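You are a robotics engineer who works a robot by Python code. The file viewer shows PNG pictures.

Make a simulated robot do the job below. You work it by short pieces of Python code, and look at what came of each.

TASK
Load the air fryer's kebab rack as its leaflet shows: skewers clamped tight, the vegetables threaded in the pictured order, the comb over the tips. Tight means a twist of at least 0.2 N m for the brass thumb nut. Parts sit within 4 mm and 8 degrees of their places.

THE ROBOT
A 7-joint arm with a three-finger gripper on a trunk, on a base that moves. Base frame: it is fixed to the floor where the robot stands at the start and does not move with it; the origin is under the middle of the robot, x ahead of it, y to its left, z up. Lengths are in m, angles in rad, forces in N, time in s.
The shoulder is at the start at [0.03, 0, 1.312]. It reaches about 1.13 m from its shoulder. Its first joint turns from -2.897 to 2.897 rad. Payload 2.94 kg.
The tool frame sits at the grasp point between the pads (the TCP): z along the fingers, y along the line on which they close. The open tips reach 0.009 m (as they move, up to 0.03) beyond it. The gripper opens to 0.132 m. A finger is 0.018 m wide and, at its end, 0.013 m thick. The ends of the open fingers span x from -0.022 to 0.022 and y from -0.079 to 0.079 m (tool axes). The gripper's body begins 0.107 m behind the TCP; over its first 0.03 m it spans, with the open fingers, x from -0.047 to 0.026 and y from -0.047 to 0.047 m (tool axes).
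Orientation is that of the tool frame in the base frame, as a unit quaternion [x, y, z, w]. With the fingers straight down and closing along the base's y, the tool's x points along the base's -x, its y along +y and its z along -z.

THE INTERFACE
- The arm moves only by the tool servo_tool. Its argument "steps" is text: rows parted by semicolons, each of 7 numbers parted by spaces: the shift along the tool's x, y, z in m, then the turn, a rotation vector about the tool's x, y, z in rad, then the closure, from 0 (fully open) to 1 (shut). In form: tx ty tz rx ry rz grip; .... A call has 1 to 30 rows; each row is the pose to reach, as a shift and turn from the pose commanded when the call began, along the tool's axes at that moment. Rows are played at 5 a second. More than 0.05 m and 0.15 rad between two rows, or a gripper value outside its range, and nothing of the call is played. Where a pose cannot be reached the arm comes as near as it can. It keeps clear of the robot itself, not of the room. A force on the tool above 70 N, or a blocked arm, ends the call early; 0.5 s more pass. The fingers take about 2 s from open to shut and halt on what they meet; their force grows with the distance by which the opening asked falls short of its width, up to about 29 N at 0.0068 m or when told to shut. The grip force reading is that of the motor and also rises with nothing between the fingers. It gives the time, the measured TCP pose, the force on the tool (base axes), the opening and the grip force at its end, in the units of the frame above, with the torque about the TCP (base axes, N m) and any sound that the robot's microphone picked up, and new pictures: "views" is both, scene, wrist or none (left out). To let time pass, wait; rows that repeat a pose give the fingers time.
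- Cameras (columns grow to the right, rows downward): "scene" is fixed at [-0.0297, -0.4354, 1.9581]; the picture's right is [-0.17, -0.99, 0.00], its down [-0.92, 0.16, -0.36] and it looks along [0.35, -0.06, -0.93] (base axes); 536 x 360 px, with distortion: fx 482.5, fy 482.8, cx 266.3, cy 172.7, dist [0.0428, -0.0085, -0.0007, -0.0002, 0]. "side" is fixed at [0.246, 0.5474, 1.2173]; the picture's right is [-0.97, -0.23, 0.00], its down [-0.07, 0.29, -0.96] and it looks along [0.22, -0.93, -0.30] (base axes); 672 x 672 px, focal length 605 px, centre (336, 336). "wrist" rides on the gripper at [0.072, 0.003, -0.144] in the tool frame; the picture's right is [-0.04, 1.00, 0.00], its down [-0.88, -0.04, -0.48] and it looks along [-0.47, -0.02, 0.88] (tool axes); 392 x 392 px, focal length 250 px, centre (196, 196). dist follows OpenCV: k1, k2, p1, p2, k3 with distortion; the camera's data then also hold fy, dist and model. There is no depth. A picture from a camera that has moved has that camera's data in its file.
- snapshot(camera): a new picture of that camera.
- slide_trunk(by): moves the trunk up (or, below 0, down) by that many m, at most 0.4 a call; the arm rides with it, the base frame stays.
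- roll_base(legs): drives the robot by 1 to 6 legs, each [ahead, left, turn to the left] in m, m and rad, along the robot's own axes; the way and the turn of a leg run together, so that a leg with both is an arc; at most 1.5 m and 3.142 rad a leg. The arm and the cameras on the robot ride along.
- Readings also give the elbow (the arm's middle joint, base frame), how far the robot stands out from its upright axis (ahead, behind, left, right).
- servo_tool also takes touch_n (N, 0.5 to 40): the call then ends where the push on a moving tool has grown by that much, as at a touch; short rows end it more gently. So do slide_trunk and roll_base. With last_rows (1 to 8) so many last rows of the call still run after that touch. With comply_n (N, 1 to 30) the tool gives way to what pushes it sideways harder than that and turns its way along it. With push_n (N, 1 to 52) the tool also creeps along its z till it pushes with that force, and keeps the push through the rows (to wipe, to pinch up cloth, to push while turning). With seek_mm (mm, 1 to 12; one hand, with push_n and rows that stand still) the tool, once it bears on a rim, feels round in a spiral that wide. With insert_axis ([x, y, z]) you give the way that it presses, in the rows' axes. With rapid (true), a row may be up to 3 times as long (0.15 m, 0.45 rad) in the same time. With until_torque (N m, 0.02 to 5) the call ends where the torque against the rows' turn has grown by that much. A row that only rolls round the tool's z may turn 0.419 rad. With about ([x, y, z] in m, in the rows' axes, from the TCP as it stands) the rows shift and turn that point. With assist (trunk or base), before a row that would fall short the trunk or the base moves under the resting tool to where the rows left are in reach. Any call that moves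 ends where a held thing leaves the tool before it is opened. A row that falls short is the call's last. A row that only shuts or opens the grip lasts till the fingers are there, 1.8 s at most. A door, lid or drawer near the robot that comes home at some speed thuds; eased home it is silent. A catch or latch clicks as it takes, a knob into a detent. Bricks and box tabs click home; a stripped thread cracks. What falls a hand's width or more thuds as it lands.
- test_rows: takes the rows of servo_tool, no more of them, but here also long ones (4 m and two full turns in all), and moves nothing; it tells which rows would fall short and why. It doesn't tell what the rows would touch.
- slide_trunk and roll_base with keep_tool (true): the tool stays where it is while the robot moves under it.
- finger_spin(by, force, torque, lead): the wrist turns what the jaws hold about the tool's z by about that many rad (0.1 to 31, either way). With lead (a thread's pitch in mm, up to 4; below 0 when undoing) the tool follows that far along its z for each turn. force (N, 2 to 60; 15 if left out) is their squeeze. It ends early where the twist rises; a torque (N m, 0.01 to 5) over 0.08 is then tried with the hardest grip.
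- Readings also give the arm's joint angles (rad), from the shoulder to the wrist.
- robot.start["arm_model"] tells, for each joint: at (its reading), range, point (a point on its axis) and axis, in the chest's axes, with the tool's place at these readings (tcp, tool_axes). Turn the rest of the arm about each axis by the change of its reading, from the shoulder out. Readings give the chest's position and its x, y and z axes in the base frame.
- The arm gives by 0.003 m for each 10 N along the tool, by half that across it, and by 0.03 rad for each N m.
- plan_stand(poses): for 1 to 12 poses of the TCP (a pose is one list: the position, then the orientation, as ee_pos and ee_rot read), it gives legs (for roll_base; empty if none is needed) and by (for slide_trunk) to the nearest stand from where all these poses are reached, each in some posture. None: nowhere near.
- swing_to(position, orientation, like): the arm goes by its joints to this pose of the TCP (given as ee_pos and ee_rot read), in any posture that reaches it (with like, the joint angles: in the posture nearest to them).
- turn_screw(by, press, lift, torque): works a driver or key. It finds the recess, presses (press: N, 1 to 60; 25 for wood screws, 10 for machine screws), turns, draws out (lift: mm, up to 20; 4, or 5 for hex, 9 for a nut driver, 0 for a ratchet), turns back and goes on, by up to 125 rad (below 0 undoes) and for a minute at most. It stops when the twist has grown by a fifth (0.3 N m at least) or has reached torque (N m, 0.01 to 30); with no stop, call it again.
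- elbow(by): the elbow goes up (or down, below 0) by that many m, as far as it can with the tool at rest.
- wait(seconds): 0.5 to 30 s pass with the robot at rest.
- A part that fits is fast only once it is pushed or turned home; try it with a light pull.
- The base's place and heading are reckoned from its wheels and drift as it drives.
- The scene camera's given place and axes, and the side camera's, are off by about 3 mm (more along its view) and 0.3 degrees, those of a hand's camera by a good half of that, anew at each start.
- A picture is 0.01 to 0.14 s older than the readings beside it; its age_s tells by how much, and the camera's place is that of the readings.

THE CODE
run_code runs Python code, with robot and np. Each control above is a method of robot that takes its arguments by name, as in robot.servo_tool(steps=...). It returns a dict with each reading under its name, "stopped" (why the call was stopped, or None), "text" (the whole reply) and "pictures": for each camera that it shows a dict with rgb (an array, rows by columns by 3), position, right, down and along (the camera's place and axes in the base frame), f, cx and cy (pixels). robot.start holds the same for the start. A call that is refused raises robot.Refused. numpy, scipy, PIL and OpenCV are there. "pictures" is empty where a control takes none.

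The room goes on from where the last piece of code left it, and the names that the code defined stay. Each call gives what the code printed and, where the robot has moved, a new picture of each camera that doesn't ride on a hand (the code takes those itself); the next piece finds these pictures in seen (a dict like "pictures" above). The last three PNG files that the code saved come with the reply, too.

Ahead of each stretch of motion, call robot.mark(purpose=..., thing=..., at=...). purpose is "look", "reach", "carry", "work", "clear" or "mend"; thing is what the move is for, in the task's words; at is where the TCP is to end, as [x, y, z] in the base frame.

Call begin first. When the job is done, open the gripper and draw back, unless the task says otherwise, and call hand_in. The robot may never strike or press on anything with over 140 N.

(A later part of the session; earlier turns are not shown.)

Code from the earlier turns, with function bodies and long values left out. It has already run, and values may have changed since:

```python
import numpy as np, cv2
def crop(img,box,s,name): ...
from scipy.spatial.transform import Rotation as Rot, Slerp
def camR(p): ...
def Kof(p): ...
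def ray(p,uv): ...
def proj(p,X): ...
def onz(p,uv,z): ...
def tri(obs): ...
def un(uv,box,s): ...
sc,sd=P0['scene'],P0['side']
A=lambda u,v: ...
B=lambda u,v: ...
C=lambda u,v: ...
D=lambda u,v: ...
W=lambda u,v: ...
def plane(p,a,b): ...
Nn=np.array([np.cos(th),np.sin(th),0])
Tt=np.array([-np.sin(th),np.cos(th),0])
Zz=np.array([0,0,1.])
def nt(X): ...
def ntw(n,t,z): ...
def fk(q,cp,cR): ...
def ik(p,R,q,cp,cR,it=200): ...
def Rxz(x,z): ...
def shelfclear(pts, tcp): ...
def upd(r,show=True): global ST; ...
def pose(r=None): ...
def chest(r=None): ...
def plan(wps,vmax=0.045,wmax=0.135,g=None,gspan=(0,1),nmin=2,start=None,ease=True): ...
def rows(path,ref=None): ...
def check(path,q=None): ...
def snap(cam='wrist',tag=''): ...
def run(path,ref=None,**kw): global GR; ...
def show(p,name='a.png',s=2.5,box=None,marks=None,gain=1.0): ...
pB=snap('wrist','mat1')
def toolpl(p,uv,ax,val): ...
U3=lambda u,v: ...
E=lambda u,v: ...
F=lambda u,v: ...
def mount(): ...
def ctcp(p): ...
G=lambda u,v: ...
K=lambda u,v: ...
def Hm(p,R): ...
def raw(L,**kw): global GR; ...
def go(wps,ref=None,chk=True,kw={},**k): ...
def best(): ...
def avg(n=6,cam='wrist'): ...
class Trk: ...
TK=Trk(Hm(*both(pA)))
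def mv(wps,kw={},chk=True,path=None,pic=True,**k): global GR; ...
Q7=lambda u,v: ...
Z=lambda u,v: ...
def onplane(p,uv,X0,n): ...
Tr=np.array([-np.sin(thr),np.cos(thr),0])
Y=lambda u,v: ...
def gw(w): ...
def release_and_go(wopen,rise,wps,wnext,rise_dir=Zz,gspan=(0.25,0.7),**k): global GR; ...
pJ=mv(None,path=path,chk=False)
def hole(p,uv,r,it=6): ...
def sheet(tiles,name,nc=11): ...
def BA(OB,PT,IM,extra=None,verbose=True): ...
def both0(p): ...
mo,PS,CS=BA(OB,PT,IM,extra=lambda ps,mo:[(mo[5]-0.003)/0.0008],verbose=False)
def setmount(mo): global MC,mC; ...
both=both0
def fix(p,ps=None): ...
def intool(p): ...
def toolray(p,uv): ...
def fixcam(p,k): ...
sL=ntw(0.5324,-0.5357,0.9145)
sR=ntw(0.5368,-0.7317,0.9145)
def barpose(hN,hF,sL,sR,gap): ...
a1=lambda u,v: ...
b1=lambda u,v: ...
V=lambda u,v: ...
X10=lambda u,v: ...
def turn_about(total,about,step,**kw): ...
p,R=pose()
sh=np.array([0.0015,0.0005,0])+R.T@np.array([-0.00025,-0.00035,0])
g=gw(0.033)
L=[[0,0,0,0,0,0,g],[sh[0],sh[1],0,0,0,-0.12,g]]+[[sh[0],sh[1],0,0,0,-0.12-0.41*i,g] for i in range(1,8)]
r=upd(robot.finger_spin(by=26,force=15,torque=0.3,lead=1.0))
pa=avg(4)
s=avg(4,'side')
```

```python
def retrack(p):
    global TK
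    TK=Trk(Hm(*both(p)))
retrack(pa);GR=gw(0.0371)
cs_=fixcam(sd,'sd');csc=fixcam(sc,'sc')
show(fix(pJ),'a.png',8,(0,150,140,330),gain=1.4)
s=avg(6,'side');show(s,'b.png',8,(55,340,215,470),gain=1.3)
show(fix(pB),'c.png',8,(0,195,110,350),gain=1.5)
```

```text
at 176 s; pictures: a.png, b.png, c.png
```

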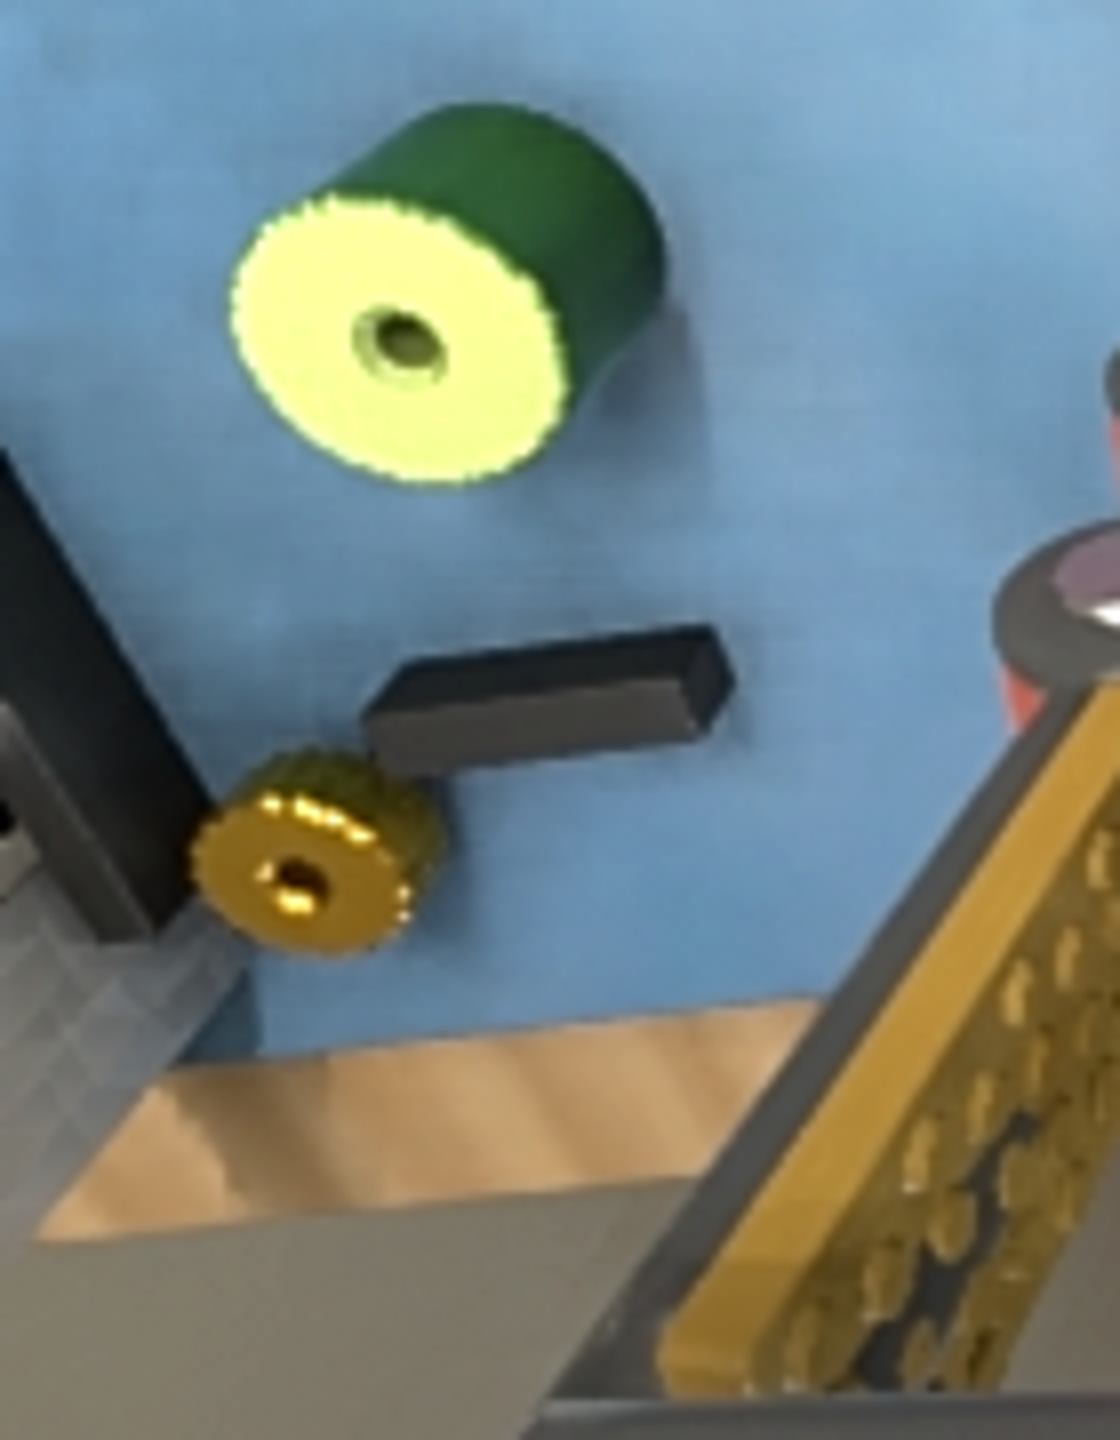

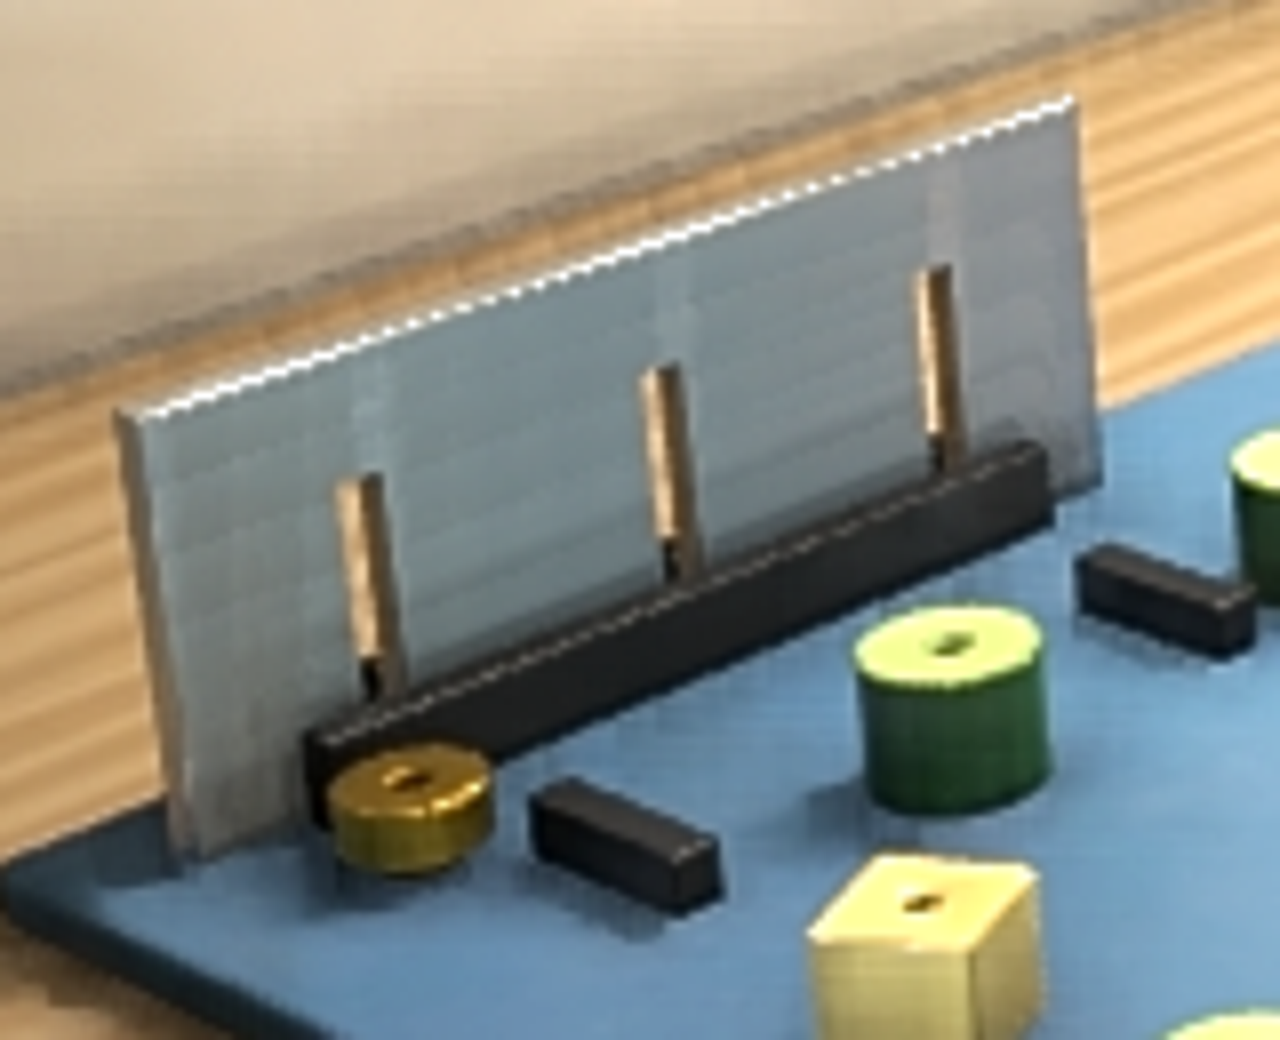

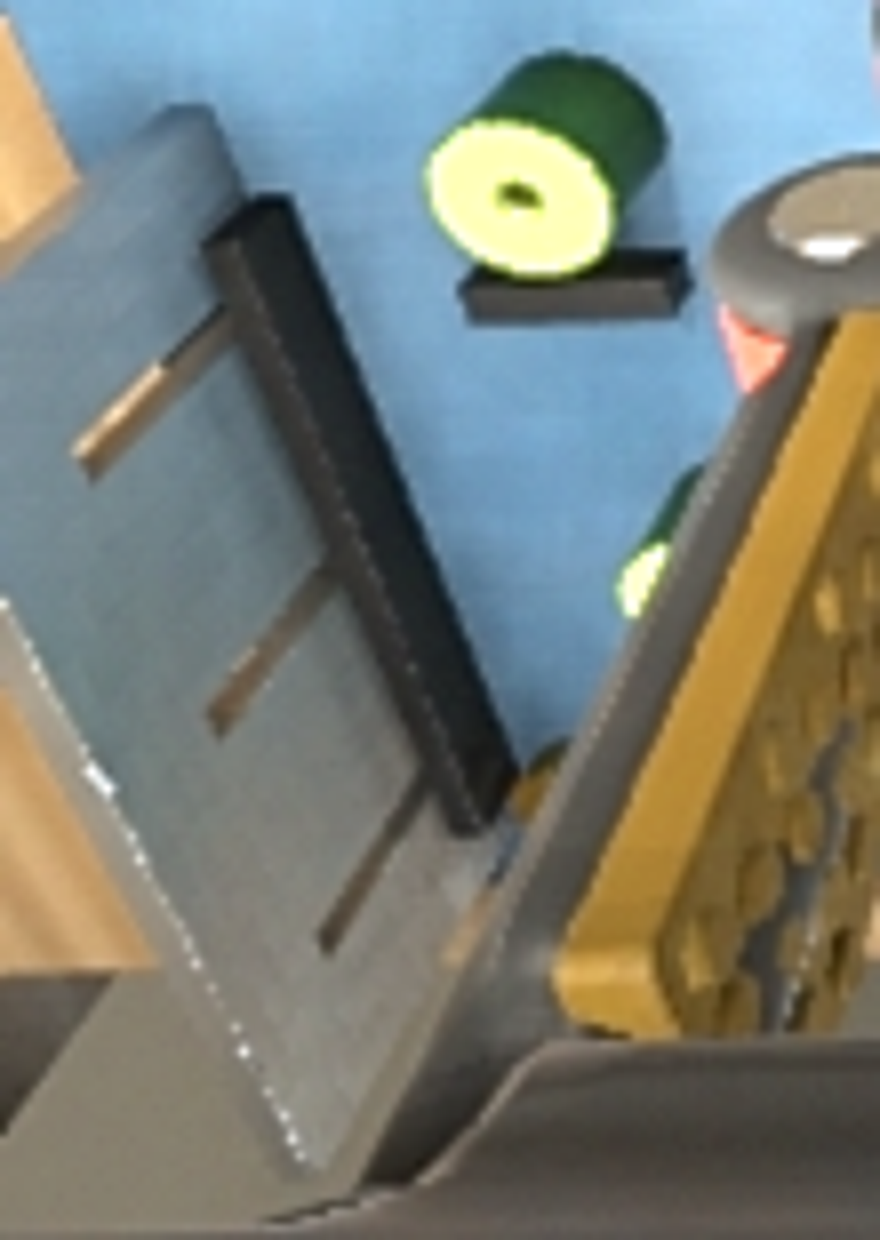

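```python
cJ=fixcam(pJ,'J');cB=fixcam(pB,'B')
j=lambda u,v:un((u,v),(0,150),8);sdv=lambda u,v:un((u,v),(55,340),8);bb=lambda u,v:un((u,v),(0,195),8)
def T_(nm,obs):
    X,e=tri(obs);print(nm,nt(X),np.round(e,4));return X
T_('short rail near top corner',[(cJ,j(700,740)),(cs_,sdv(680,862))])
T_('short rail far top corner',[(cJ,j(385,778)),(cs_,sdv(530,797))])
T_('short rail near top corner2',[(cJ,j(682,680)),(cs_,sdv(716,840))])
T_('front rail left top front',[(cJ,j(152,936)),(cs_,sdv(328,742)),(cB,bb(480,835))])
T_('front rail right top front',[(cs_,sdv(1048,445)),(cB,bb(235,232))])
cTL=T_('comb top left front',[(cs_,sdv(140,420)),(cB,bb(310,1170)),(csc,A(262,48))])
cTR=T_('comb top right front',[(cs_,sdv(1078,100)),(csc,A(633,123))])
cBR=T_('comb bottom right',[(cs_,sdv(1102,485)),(cB,bb(207,105))])
print('comb bottom left',nt(onz(cs_,sdv(198,858),0.832)),nt(onz(cJ,j(250,945),0.832)))
for a_,b_ in [((360,477),(328,950)),((660,367),(218,735)),((933,266),(88,470))]:T_('slot top',[(cs_,sdv(*a_)),(cB,bb(*b_))])
print('nut2',nt(onz(cJ,j(302,876),0.846)),nt(PS['nut2']))
print('short rail2',[nt(onz(cs_,sdv(*uv),0.842)) for uv in [(1078,557),(1105,542),(1255,590),(1228,607)]])
```

```text
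short rail near top corner [0.6507 0.1558 0.842 ] [0.0006 0.0006]
short rail far top corner [0.6901 0.1553 0.8421] [0.0004 0.0004]
short rail near top corner2 [0.6506 0.1478 0.842 ] [0.0003 0.0003]
front rail left top front [0.7239 0.1697 0.8483] [0.0002 0.0001 0.0003]
front rail right top front [0.7228 0.0103 0.847 ] [0.0006 0.0006]
comb top left front [0.7341 0.1885 0.9112] [0.0004 0.0011 0.0012]
comb top right front [ 0.7299 -0.0091  0.912 ] [0.0003 0.0003]
comb bottom right [ 0.7303 -0.0082  0.8308] [0.0002 0.0002]
comb bottom left [0.734  0.1896 0.832 ] [0.7295 0.1867 0.832 ]
slot top [0.7301 0.1533 0.8893] [0.0003 0.0003]
slot top [0.7294 0.0923 0.8896] [0. 0.]
slot top [0.7293 0.0295 0.8893] [0.0002 0.0002]
nut2 [0.7037 0.1656 0.846 ] [0.7048 0.1669 0.8454]
short rail2 [array([0.6878, 0.0355, 0.842 ]), array([0.6888, 0.0279, 0.842 ]), array([0.6497, 0.0271, 0.842 ]), array([0.6484, 0.0352, 0.842 ])]
at 176 s; pictures: none, as the robot has not moved
```

```python
n2=ntw(0.7042,0.1665,0.846)
a=np.radians(10);yy=-np.sin(a)*Nn+np.cos(a)*Tt;Rn2=Rxz(np.cross(yy,-Zz),-Zz);print(nt(Rn2[:,0]),nt(Rn2[:,1]))
p,R=TK.get()
path=plan([(p+[0,0,0.035],R),(ntw(0.56,-0.40,0.985),None),(ntw(0.665,0.08,0.965),Rn2),(ntw(0.695,0.166,0.925),Rn2)],start=(p,R),g=gw(0.033),gspan=(0.3,0.7))
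Q=check(path);print(Q[:,6].round(2));print(robot.test_rows(steps=rows(path,TK.get()))['text'])
```

```text
[-0.9848 -0.1736  0.    ] [-0.1736  0.9848 -0.    ]
rows 20 shelf 0.113 ikerr 0.0 qend [-0.1   0.66  0.28  0.98 -0.    1.23  0.29] maxdq [0.07 0.09 0.02 0.08 0.   0.03 0.08]
[1.24 1.16 1.1  1.06 1.01 0.95 0.89 0.83 0.77 0.71 0.65 0.58 0.51 0.44 0.36 0.28 0.2  0.25 0.28 0.29]
every row is in reach
at 176 s; pictures: scene, side
```

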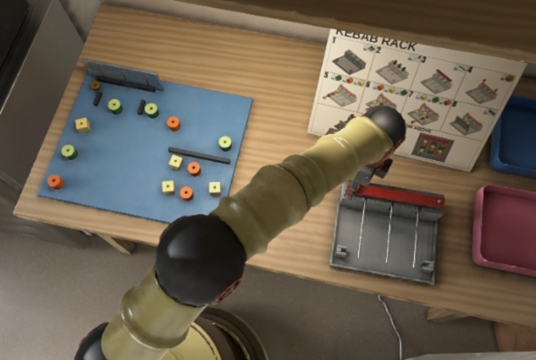

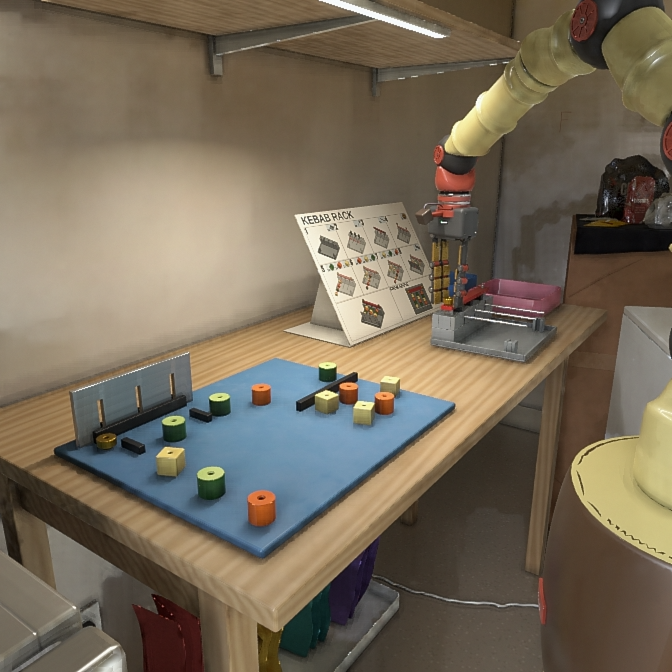

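```python
robot.mark(purpose='reach',thing='second brass thumb nut',at=[float(n2[0]),float(n2[1]),0.865])
pb=mv(None,path=path,chk=False)
show(fix(pb),'a.png',6,(110,70,280,260),marks=[n2,ntw(0.7239,0.1697,0.848),ntw(0.69,0.1553,0.842),cTL],gain=1.3)
s=avg(4,'side');show(s,'b.png',6,(40,300,215,470),gain=1.3)
```

```text
t 180.4 stop None ntz [0.6927 0.1694 0.9244] F [0.4, -0.1, 0.8] T [0.0, -0.01, 0.0] w 0.0332 gf 0.0 
  q [-0.101, 0.648, 0.278, 0.983, -0.003, 1.234, 0.298] elbow [ 0.3274 -0.0196  1.2956] chest z 1.015 {}
  resid mm [-1.7  3.7 -0.8] mrad [-4.7  3.7  2. ] to target [-1.7  3.7 -0.8]
at 180 s; pictures: scene, side, a.png, b.png
```

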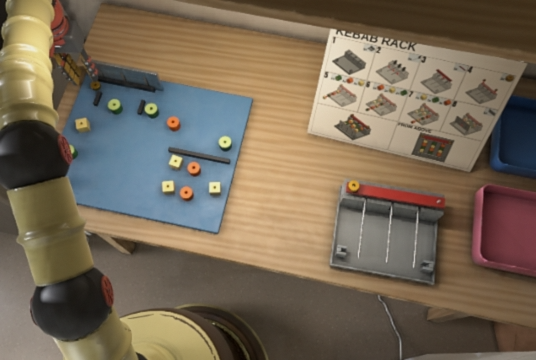

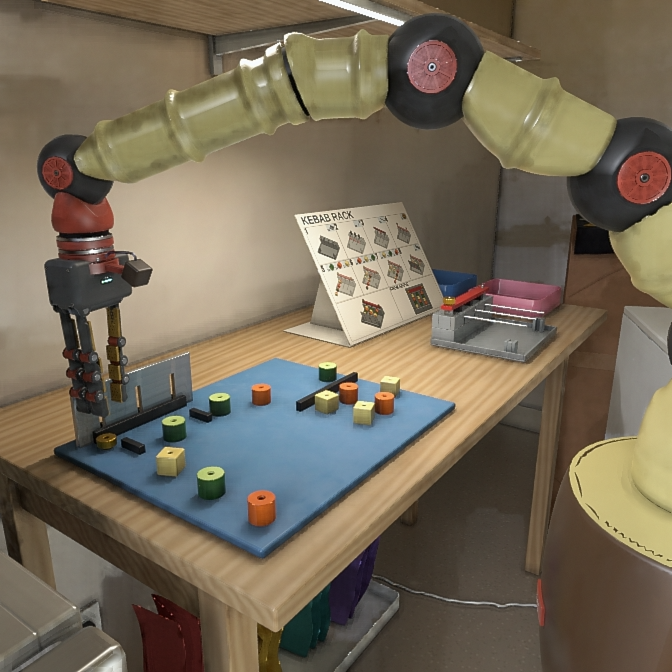

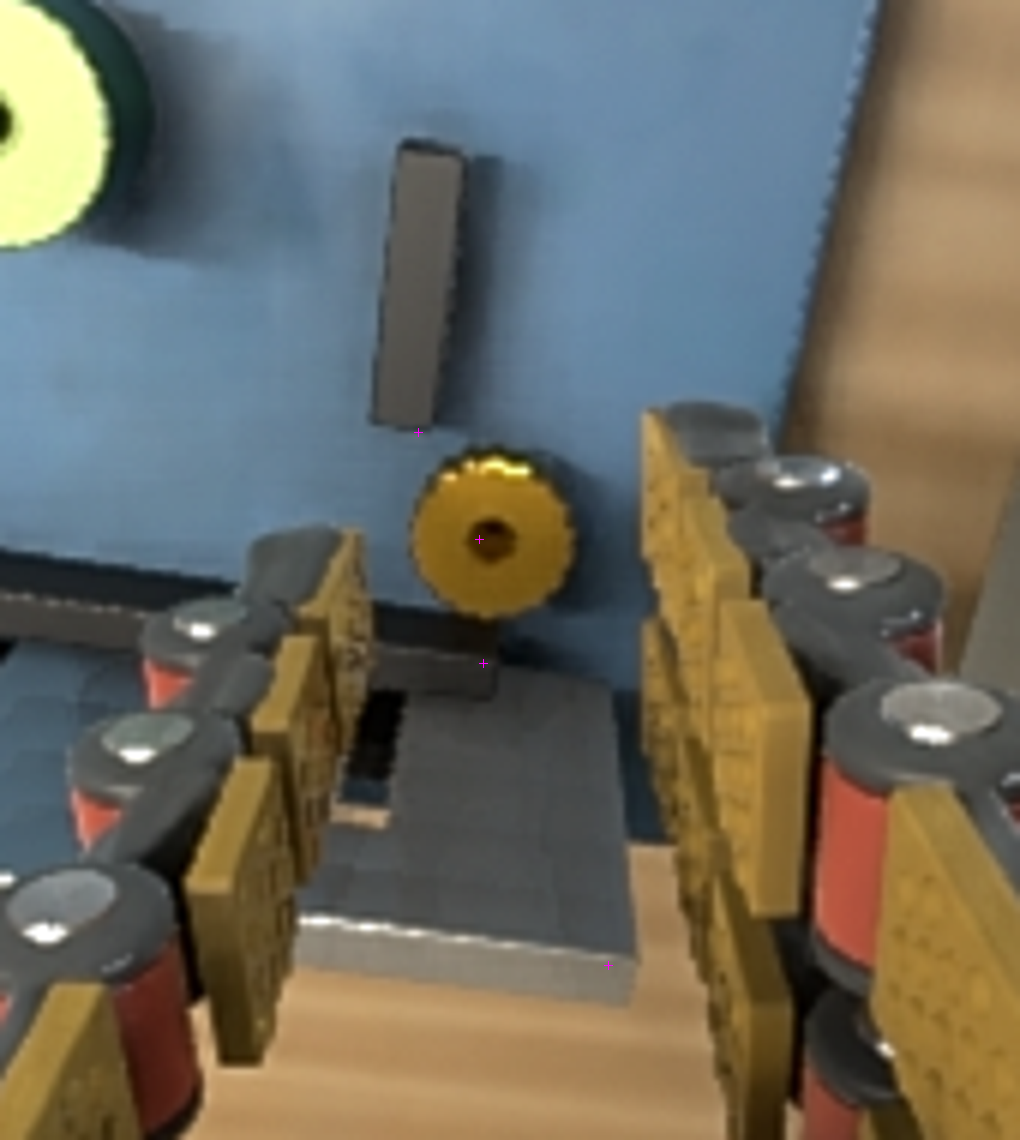

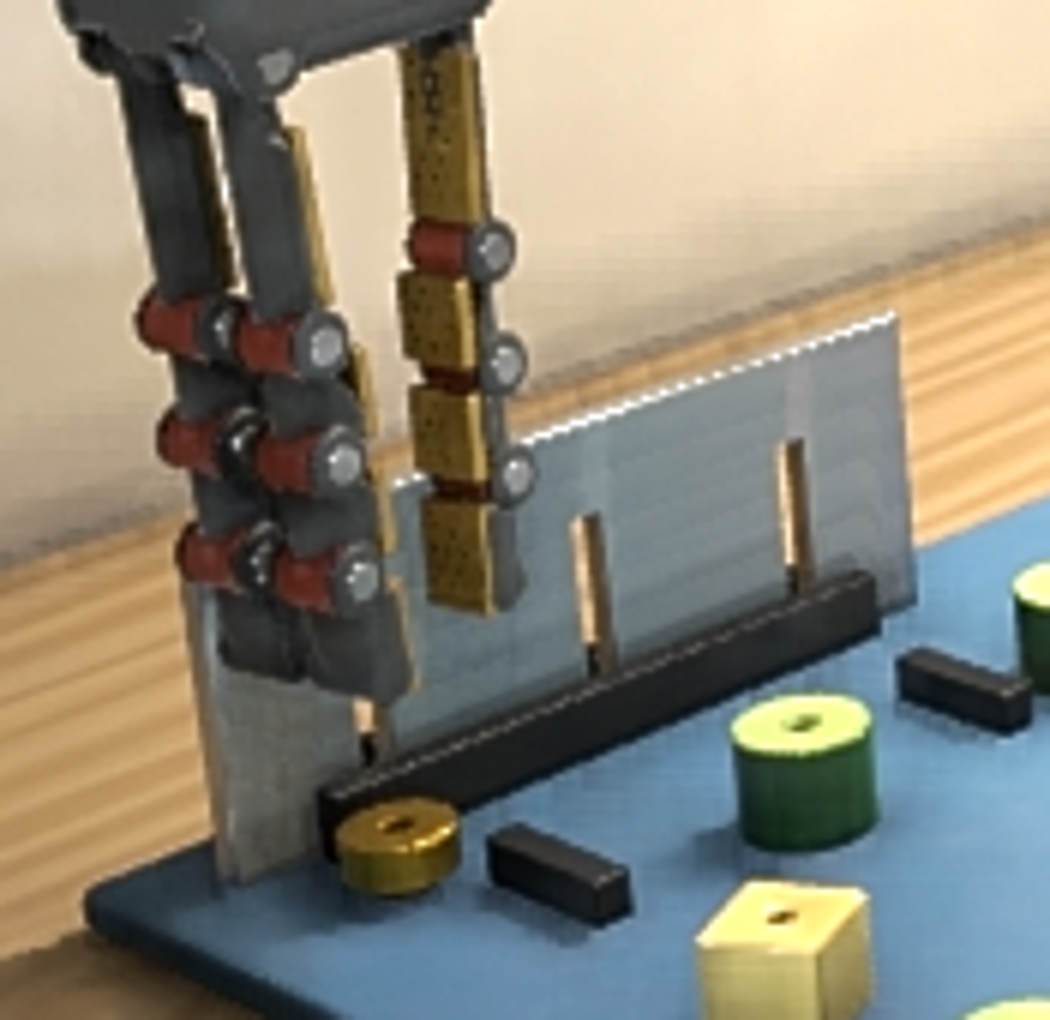

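```python
k6=lambda u,v:un((u,v),(110,70),6)
tpz=both(pb)[0][2]
c=toolpl(pb,k6(492,540),2,tpz-0.846);print('nut',c)
for nm,uv,z in [('short rail',(432,431),0.842),('short rail',(372,421),0.842),('front rail',(497,660),0.848),('front rail2',(376,648),0.848),('comb top end',(636,958),0.912),('comb top',(302,918),0.912),('comb bot',(611,683),0.832)]:
    print(nm,toolpl(pb,k6(*uv),2,tpz-z)-c)
```

```text
nut [-0.0108 -0.0028  0.0782]
short rail [ 0.0162 -0.0084  0.004 ]
short rail [ 0.0181 -0.0173  0.004 ]
front rail [-0.0193 -0.0001 -0.002 ]
front rail2 [-0.0165 -0.0191 -0.002 ]
comb top end [-0.0314  0.0176 -0.066 ]
comb top [-0.0238 -0.0234 -0.066 ]
comb bot [-0.0318  0.0187  0.014 ]
at 180 s; pictures: none, as the robot has not moved
```

```python
p,R=TK.get();mp=both(pb)[0];pg=p+R@np.array([c[0],c[1],0]);pg[2]=p[2]-(tpz-0.8652)
path=plan([(pg+[0,0,0.025]+R[:,0]*0.001,R),(pg,R)],start=(p,R),vmax=0.014)+[(pg,R,1.0)]
pc=mv(None,path=path,chk=False)
show(pc,'a.png',12,(155,125,235,205),gain=1.3)
s=avg(4,'side');show(s,'b.png',6,(40,300,215,470),gain=1.3)
```

```text
t 183.5 stop None ntz [0.7058 0.1647 0.8649] F [0.4, 0.3, 0.6] T [-0.01, 0.0, 0.01] w 0.024 gf 29.1 
  q [-0.089, 0.703, 0.309, 0.977, 0.0, 1.15, 0.284] elbow [ 0.3464 -0.0151  1.2728] chest z 1.015 {}
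  resid mm [ 1.2 -2.4 -0.1] mrad [-2.1  1.4 -1.5] to target [ 1.2 -2.4 -0.1]
at 183 s; pictures: scene, side, a.png, b.png
```

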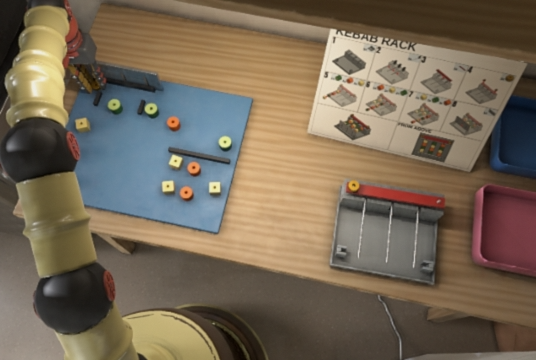

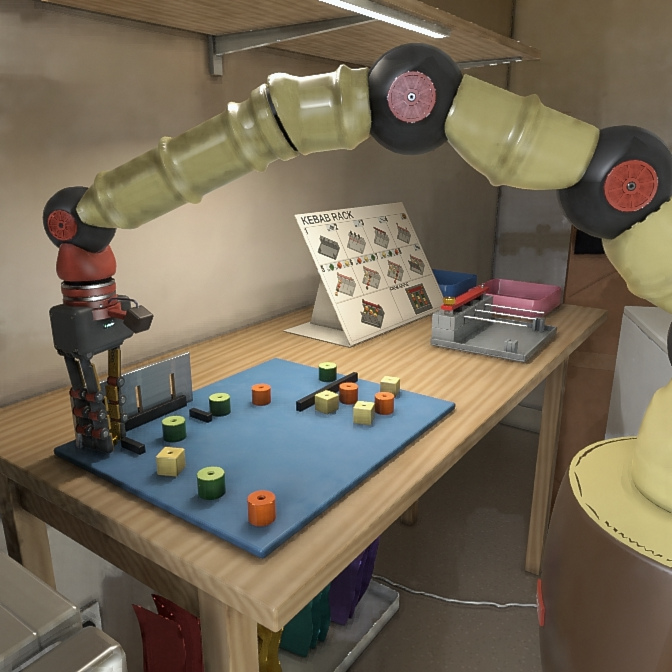

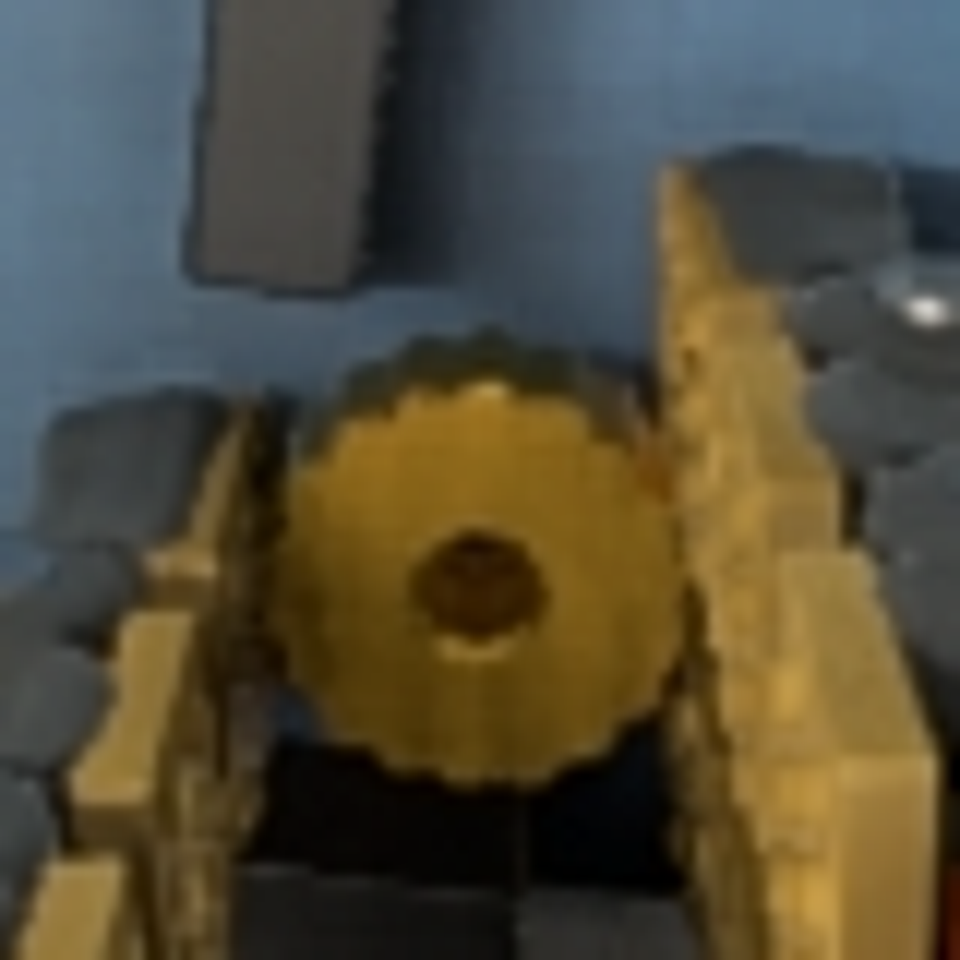

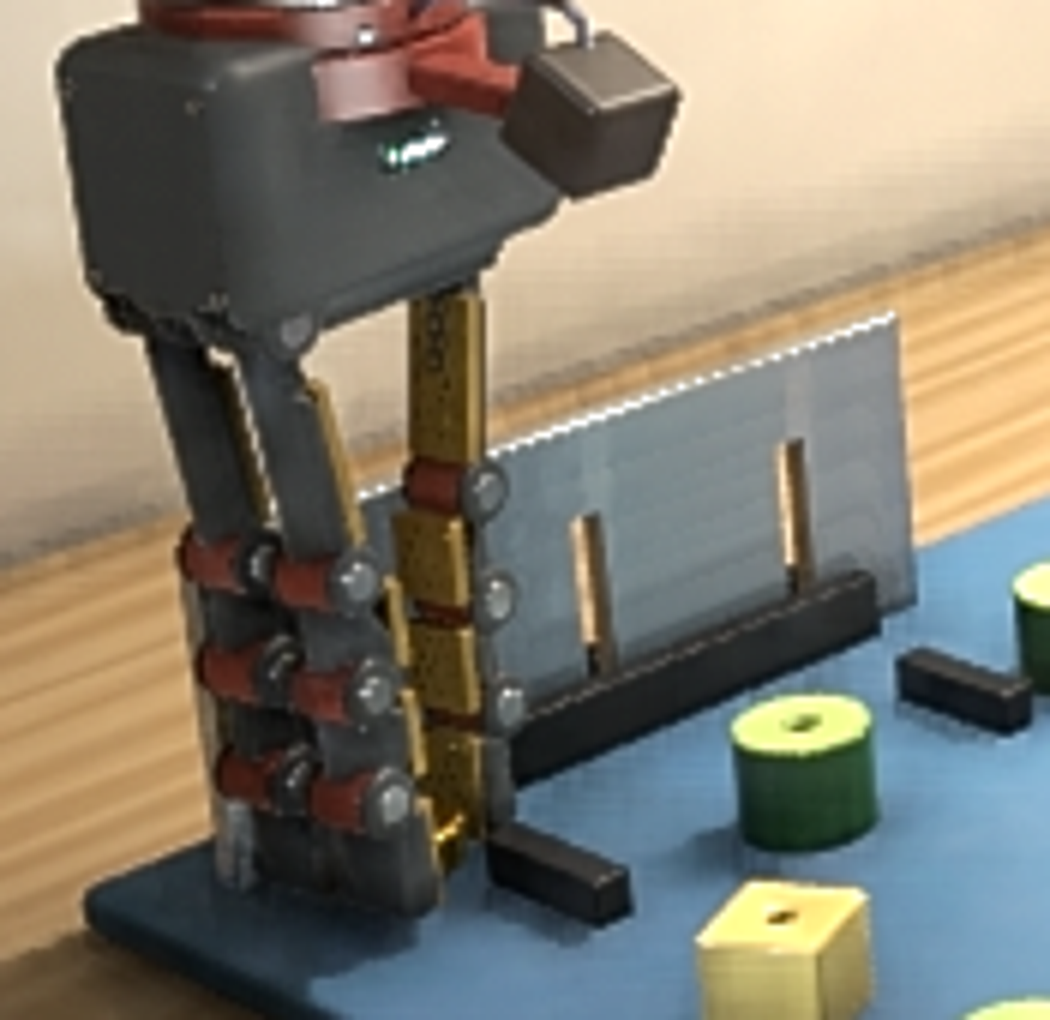

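```python
nh=toolpl(pc,un((478,590),(155,125),12),2,0.019);print(nh)
Rn3=Rxz(-Tr,-Zz)@Rot.from_rotvec([0,0,-0.3]).as_matrix()
tgt=sR+[0,0,0.006]-Rn3@np.array([nh[0]+0.016,nh[1],0.033])
p,R=TK.get()
robot.mark(purpose='carry',thing='second brass thumb nut',at=(sR+[0,0,0.032]).tolist())
pd=mv([(p+[0,0,0.03],R),(p+[0,0,0.07]-0.025*Nn,R),(ntw(0.61,0.0,0.975),None),(ntw(0.53,-0.50,0.985),None),(tgt+0.06*Tr+[0,0,0.015],Rn3),(tgt,Rn3)])
show(fix(pd),'a.png',10,(145,95,245,205),marks=[sR],gain=1.3)
```

```text
[0.0005 0.0007 0.019 ]
rows 24 shelf 0.121 ikerr 0.0 qend [ 1.21  0.65  0.26  0.94  0.01  1.29 -2.73] maxdq [0.08 0.11 0.03 0.1  0.   0.04 0.17]
t 189.4 stop None ntz [ 0.5324 -0.7184  0.9536] F [-1.4, 0.0, 0.8] T [-0.02, 0.03, 0.01] w 0.024 gf 29.1 
  q [1.199, 0.627, 0.26, 0.974, 0.005, 1.276, -2.719] elbow [ 0.2526 -0.4129  1.3071] chest z 1.0145 {}
  resid mm [-0.7 -2.2  0.9] mrad [ 3.9 -2.6 -0.3] to target [-0.7 -2.2  0.9]
at 189 s; pictures: scene, side, a.png
```

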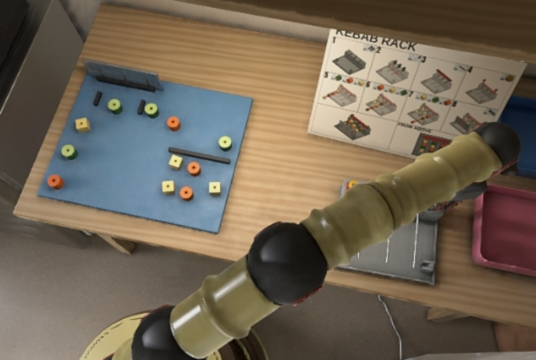

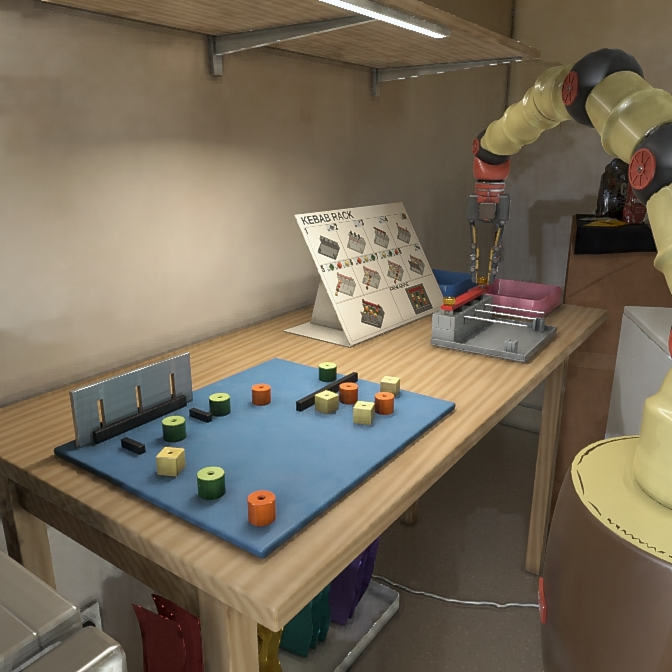

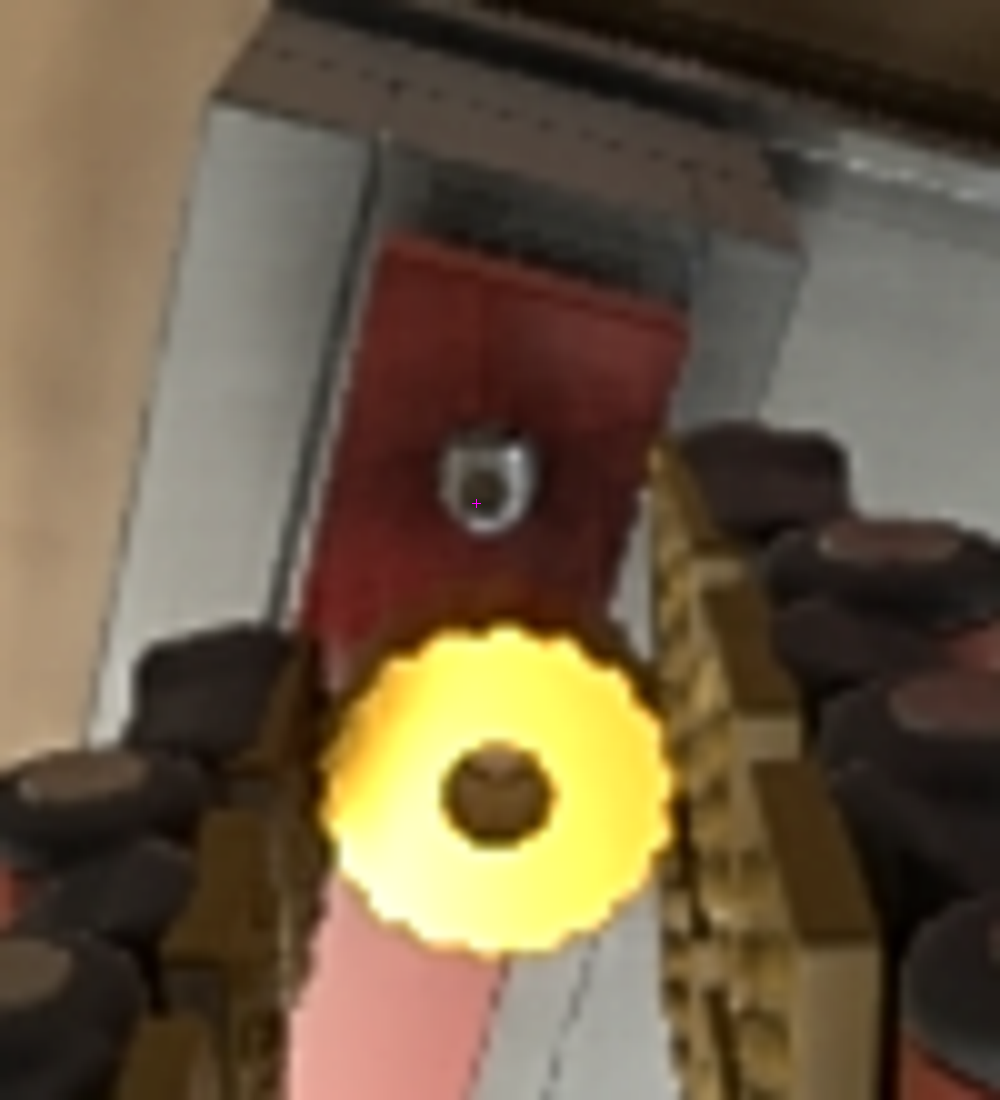

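```python
tpz=both(pd)[0][2]
st=toolpl(pd,X10(485,494),2,tpz-0.9145);nh=toolpl(pd,X10(498,794),2,0.019);print(st,nh)
p,R=TK.get();p1_=p+R@np.array([st[0]-nh[0],st[1]-nh[1],0.003])
path=[((p+p1_)/2+[0,0,0.001],R,1.0),(p1_,R,1.0)]+[(p1_+[0,0,-0.002*i],R,1.0) for i in range(1,7)]
pe=mv(None,path=path,kw=dict(touch_n=3),chk=False)
show(fix(pe),'a.png',10,(145,95,245,205),marks=[sR],gain=1.3)
s=avg(4,'side');show(s,'b.png',14,(440,260,510,325))
print(both(pe)[0]+both(pe)[1]@np.array([nh[0],nh[1],0.033])-sR)
```

```text
[0.0153 0.0002 0.0399] [0.0003 0.0007 0.019 ]
t 191.0 stop stopped in row 4: the force on the tool changed by as much as was asked; the commanded pose now lies on the row's line, as far along as the tool got ntz [ 0.5379 -0.7328  0.9483] F [-0.5, -0.6, -2.8] T [-0.1, 0.01, 0.01] w 0.024 gf 28.7 
  q [1.206, 0.675, 0.243, 0.927, 0.003, 1.292, -2.724] elbow [ 0.2569 -0.4232  1.2929] chest z 1.0147 {}
   ["stopped in row 4: the force on the tool changed by as much as was asked; the commanded pose now lies on the row's line, as far along as the tool got"]
  resid mm [0. 0. 0.] mrad [ 2.8 -1.1 -1.1] to target [ 0.8 -2.3  9.4]
[ 0.     -0.0017  0.0008]
at 191 s; pictures: scene, side, a.png, b.png
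```

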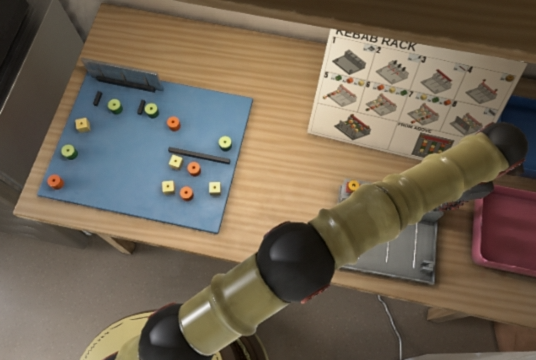

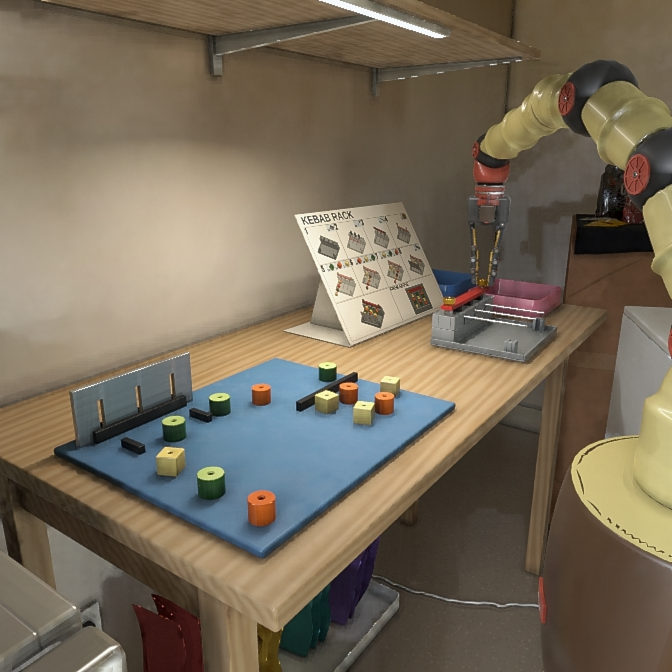

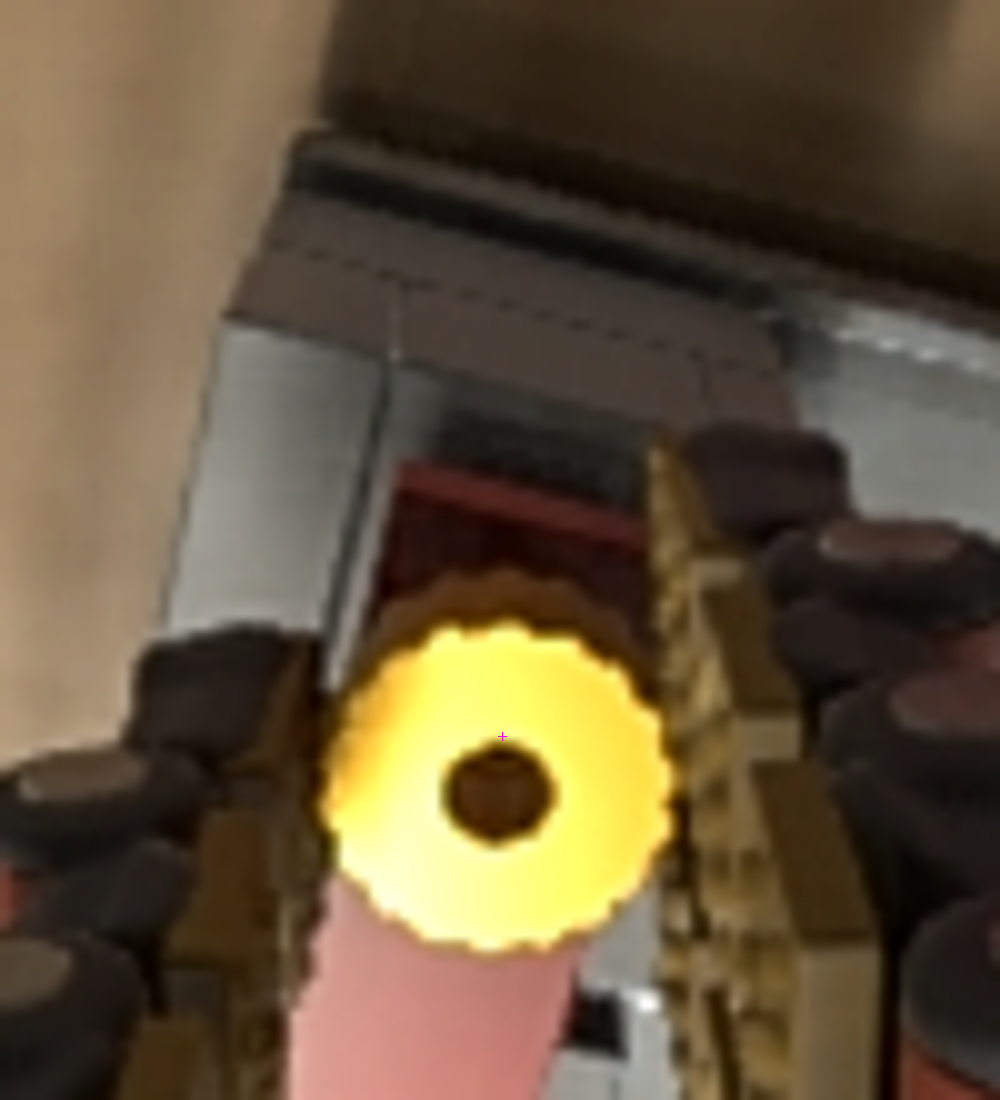

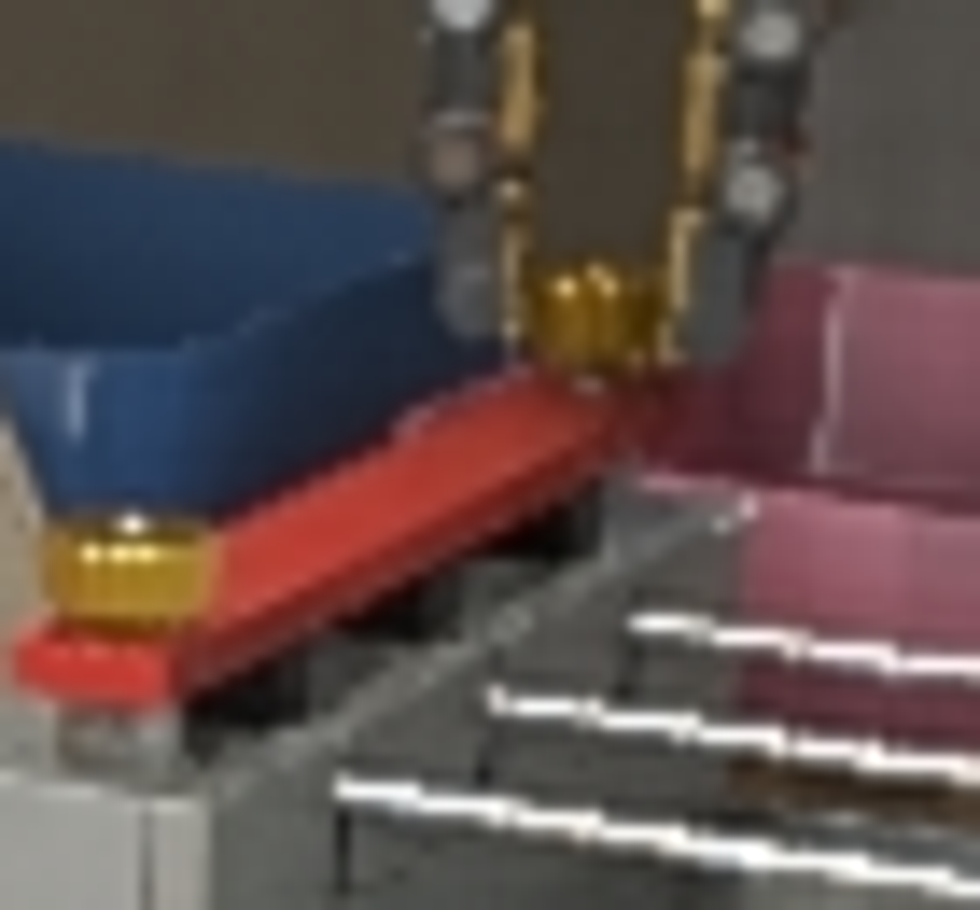

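```python
robot.mark(purpose='work',thing='second brass thumb nut',at=(sR+[0,0,0.025]).tolist())
r=turn_about(5.4,[0.0003,0.0006,0.03],0.3,push_n=4,until_torque=0.12)
pf=avg(4);show(fix(pf),'a.png',10,(145,95,245,205),marks=[sR],gain=1.3)
s=avg(4,'side');show(s,'b.png',14,(440,260,510,325));print(both(pf)[0]-sR)
```

```text
t 195.1 stop None ntz [ 0.5376 -0.7307  0.9482] F [2.4, -3.1, 3.8] T [0.02, 0.0, 0.01] w 0.024 gf 28.7 
  q [1.204, 0.674, 0.243, 0.934, 0.003, 1.283, 2.677] elbow [ 0.2577 -0.4225  1.2934] chest z 1.0149 {}
[0.0008 0.0005 0.0332]
at 195 s; pictures: scene, side, a.png, b.png
```

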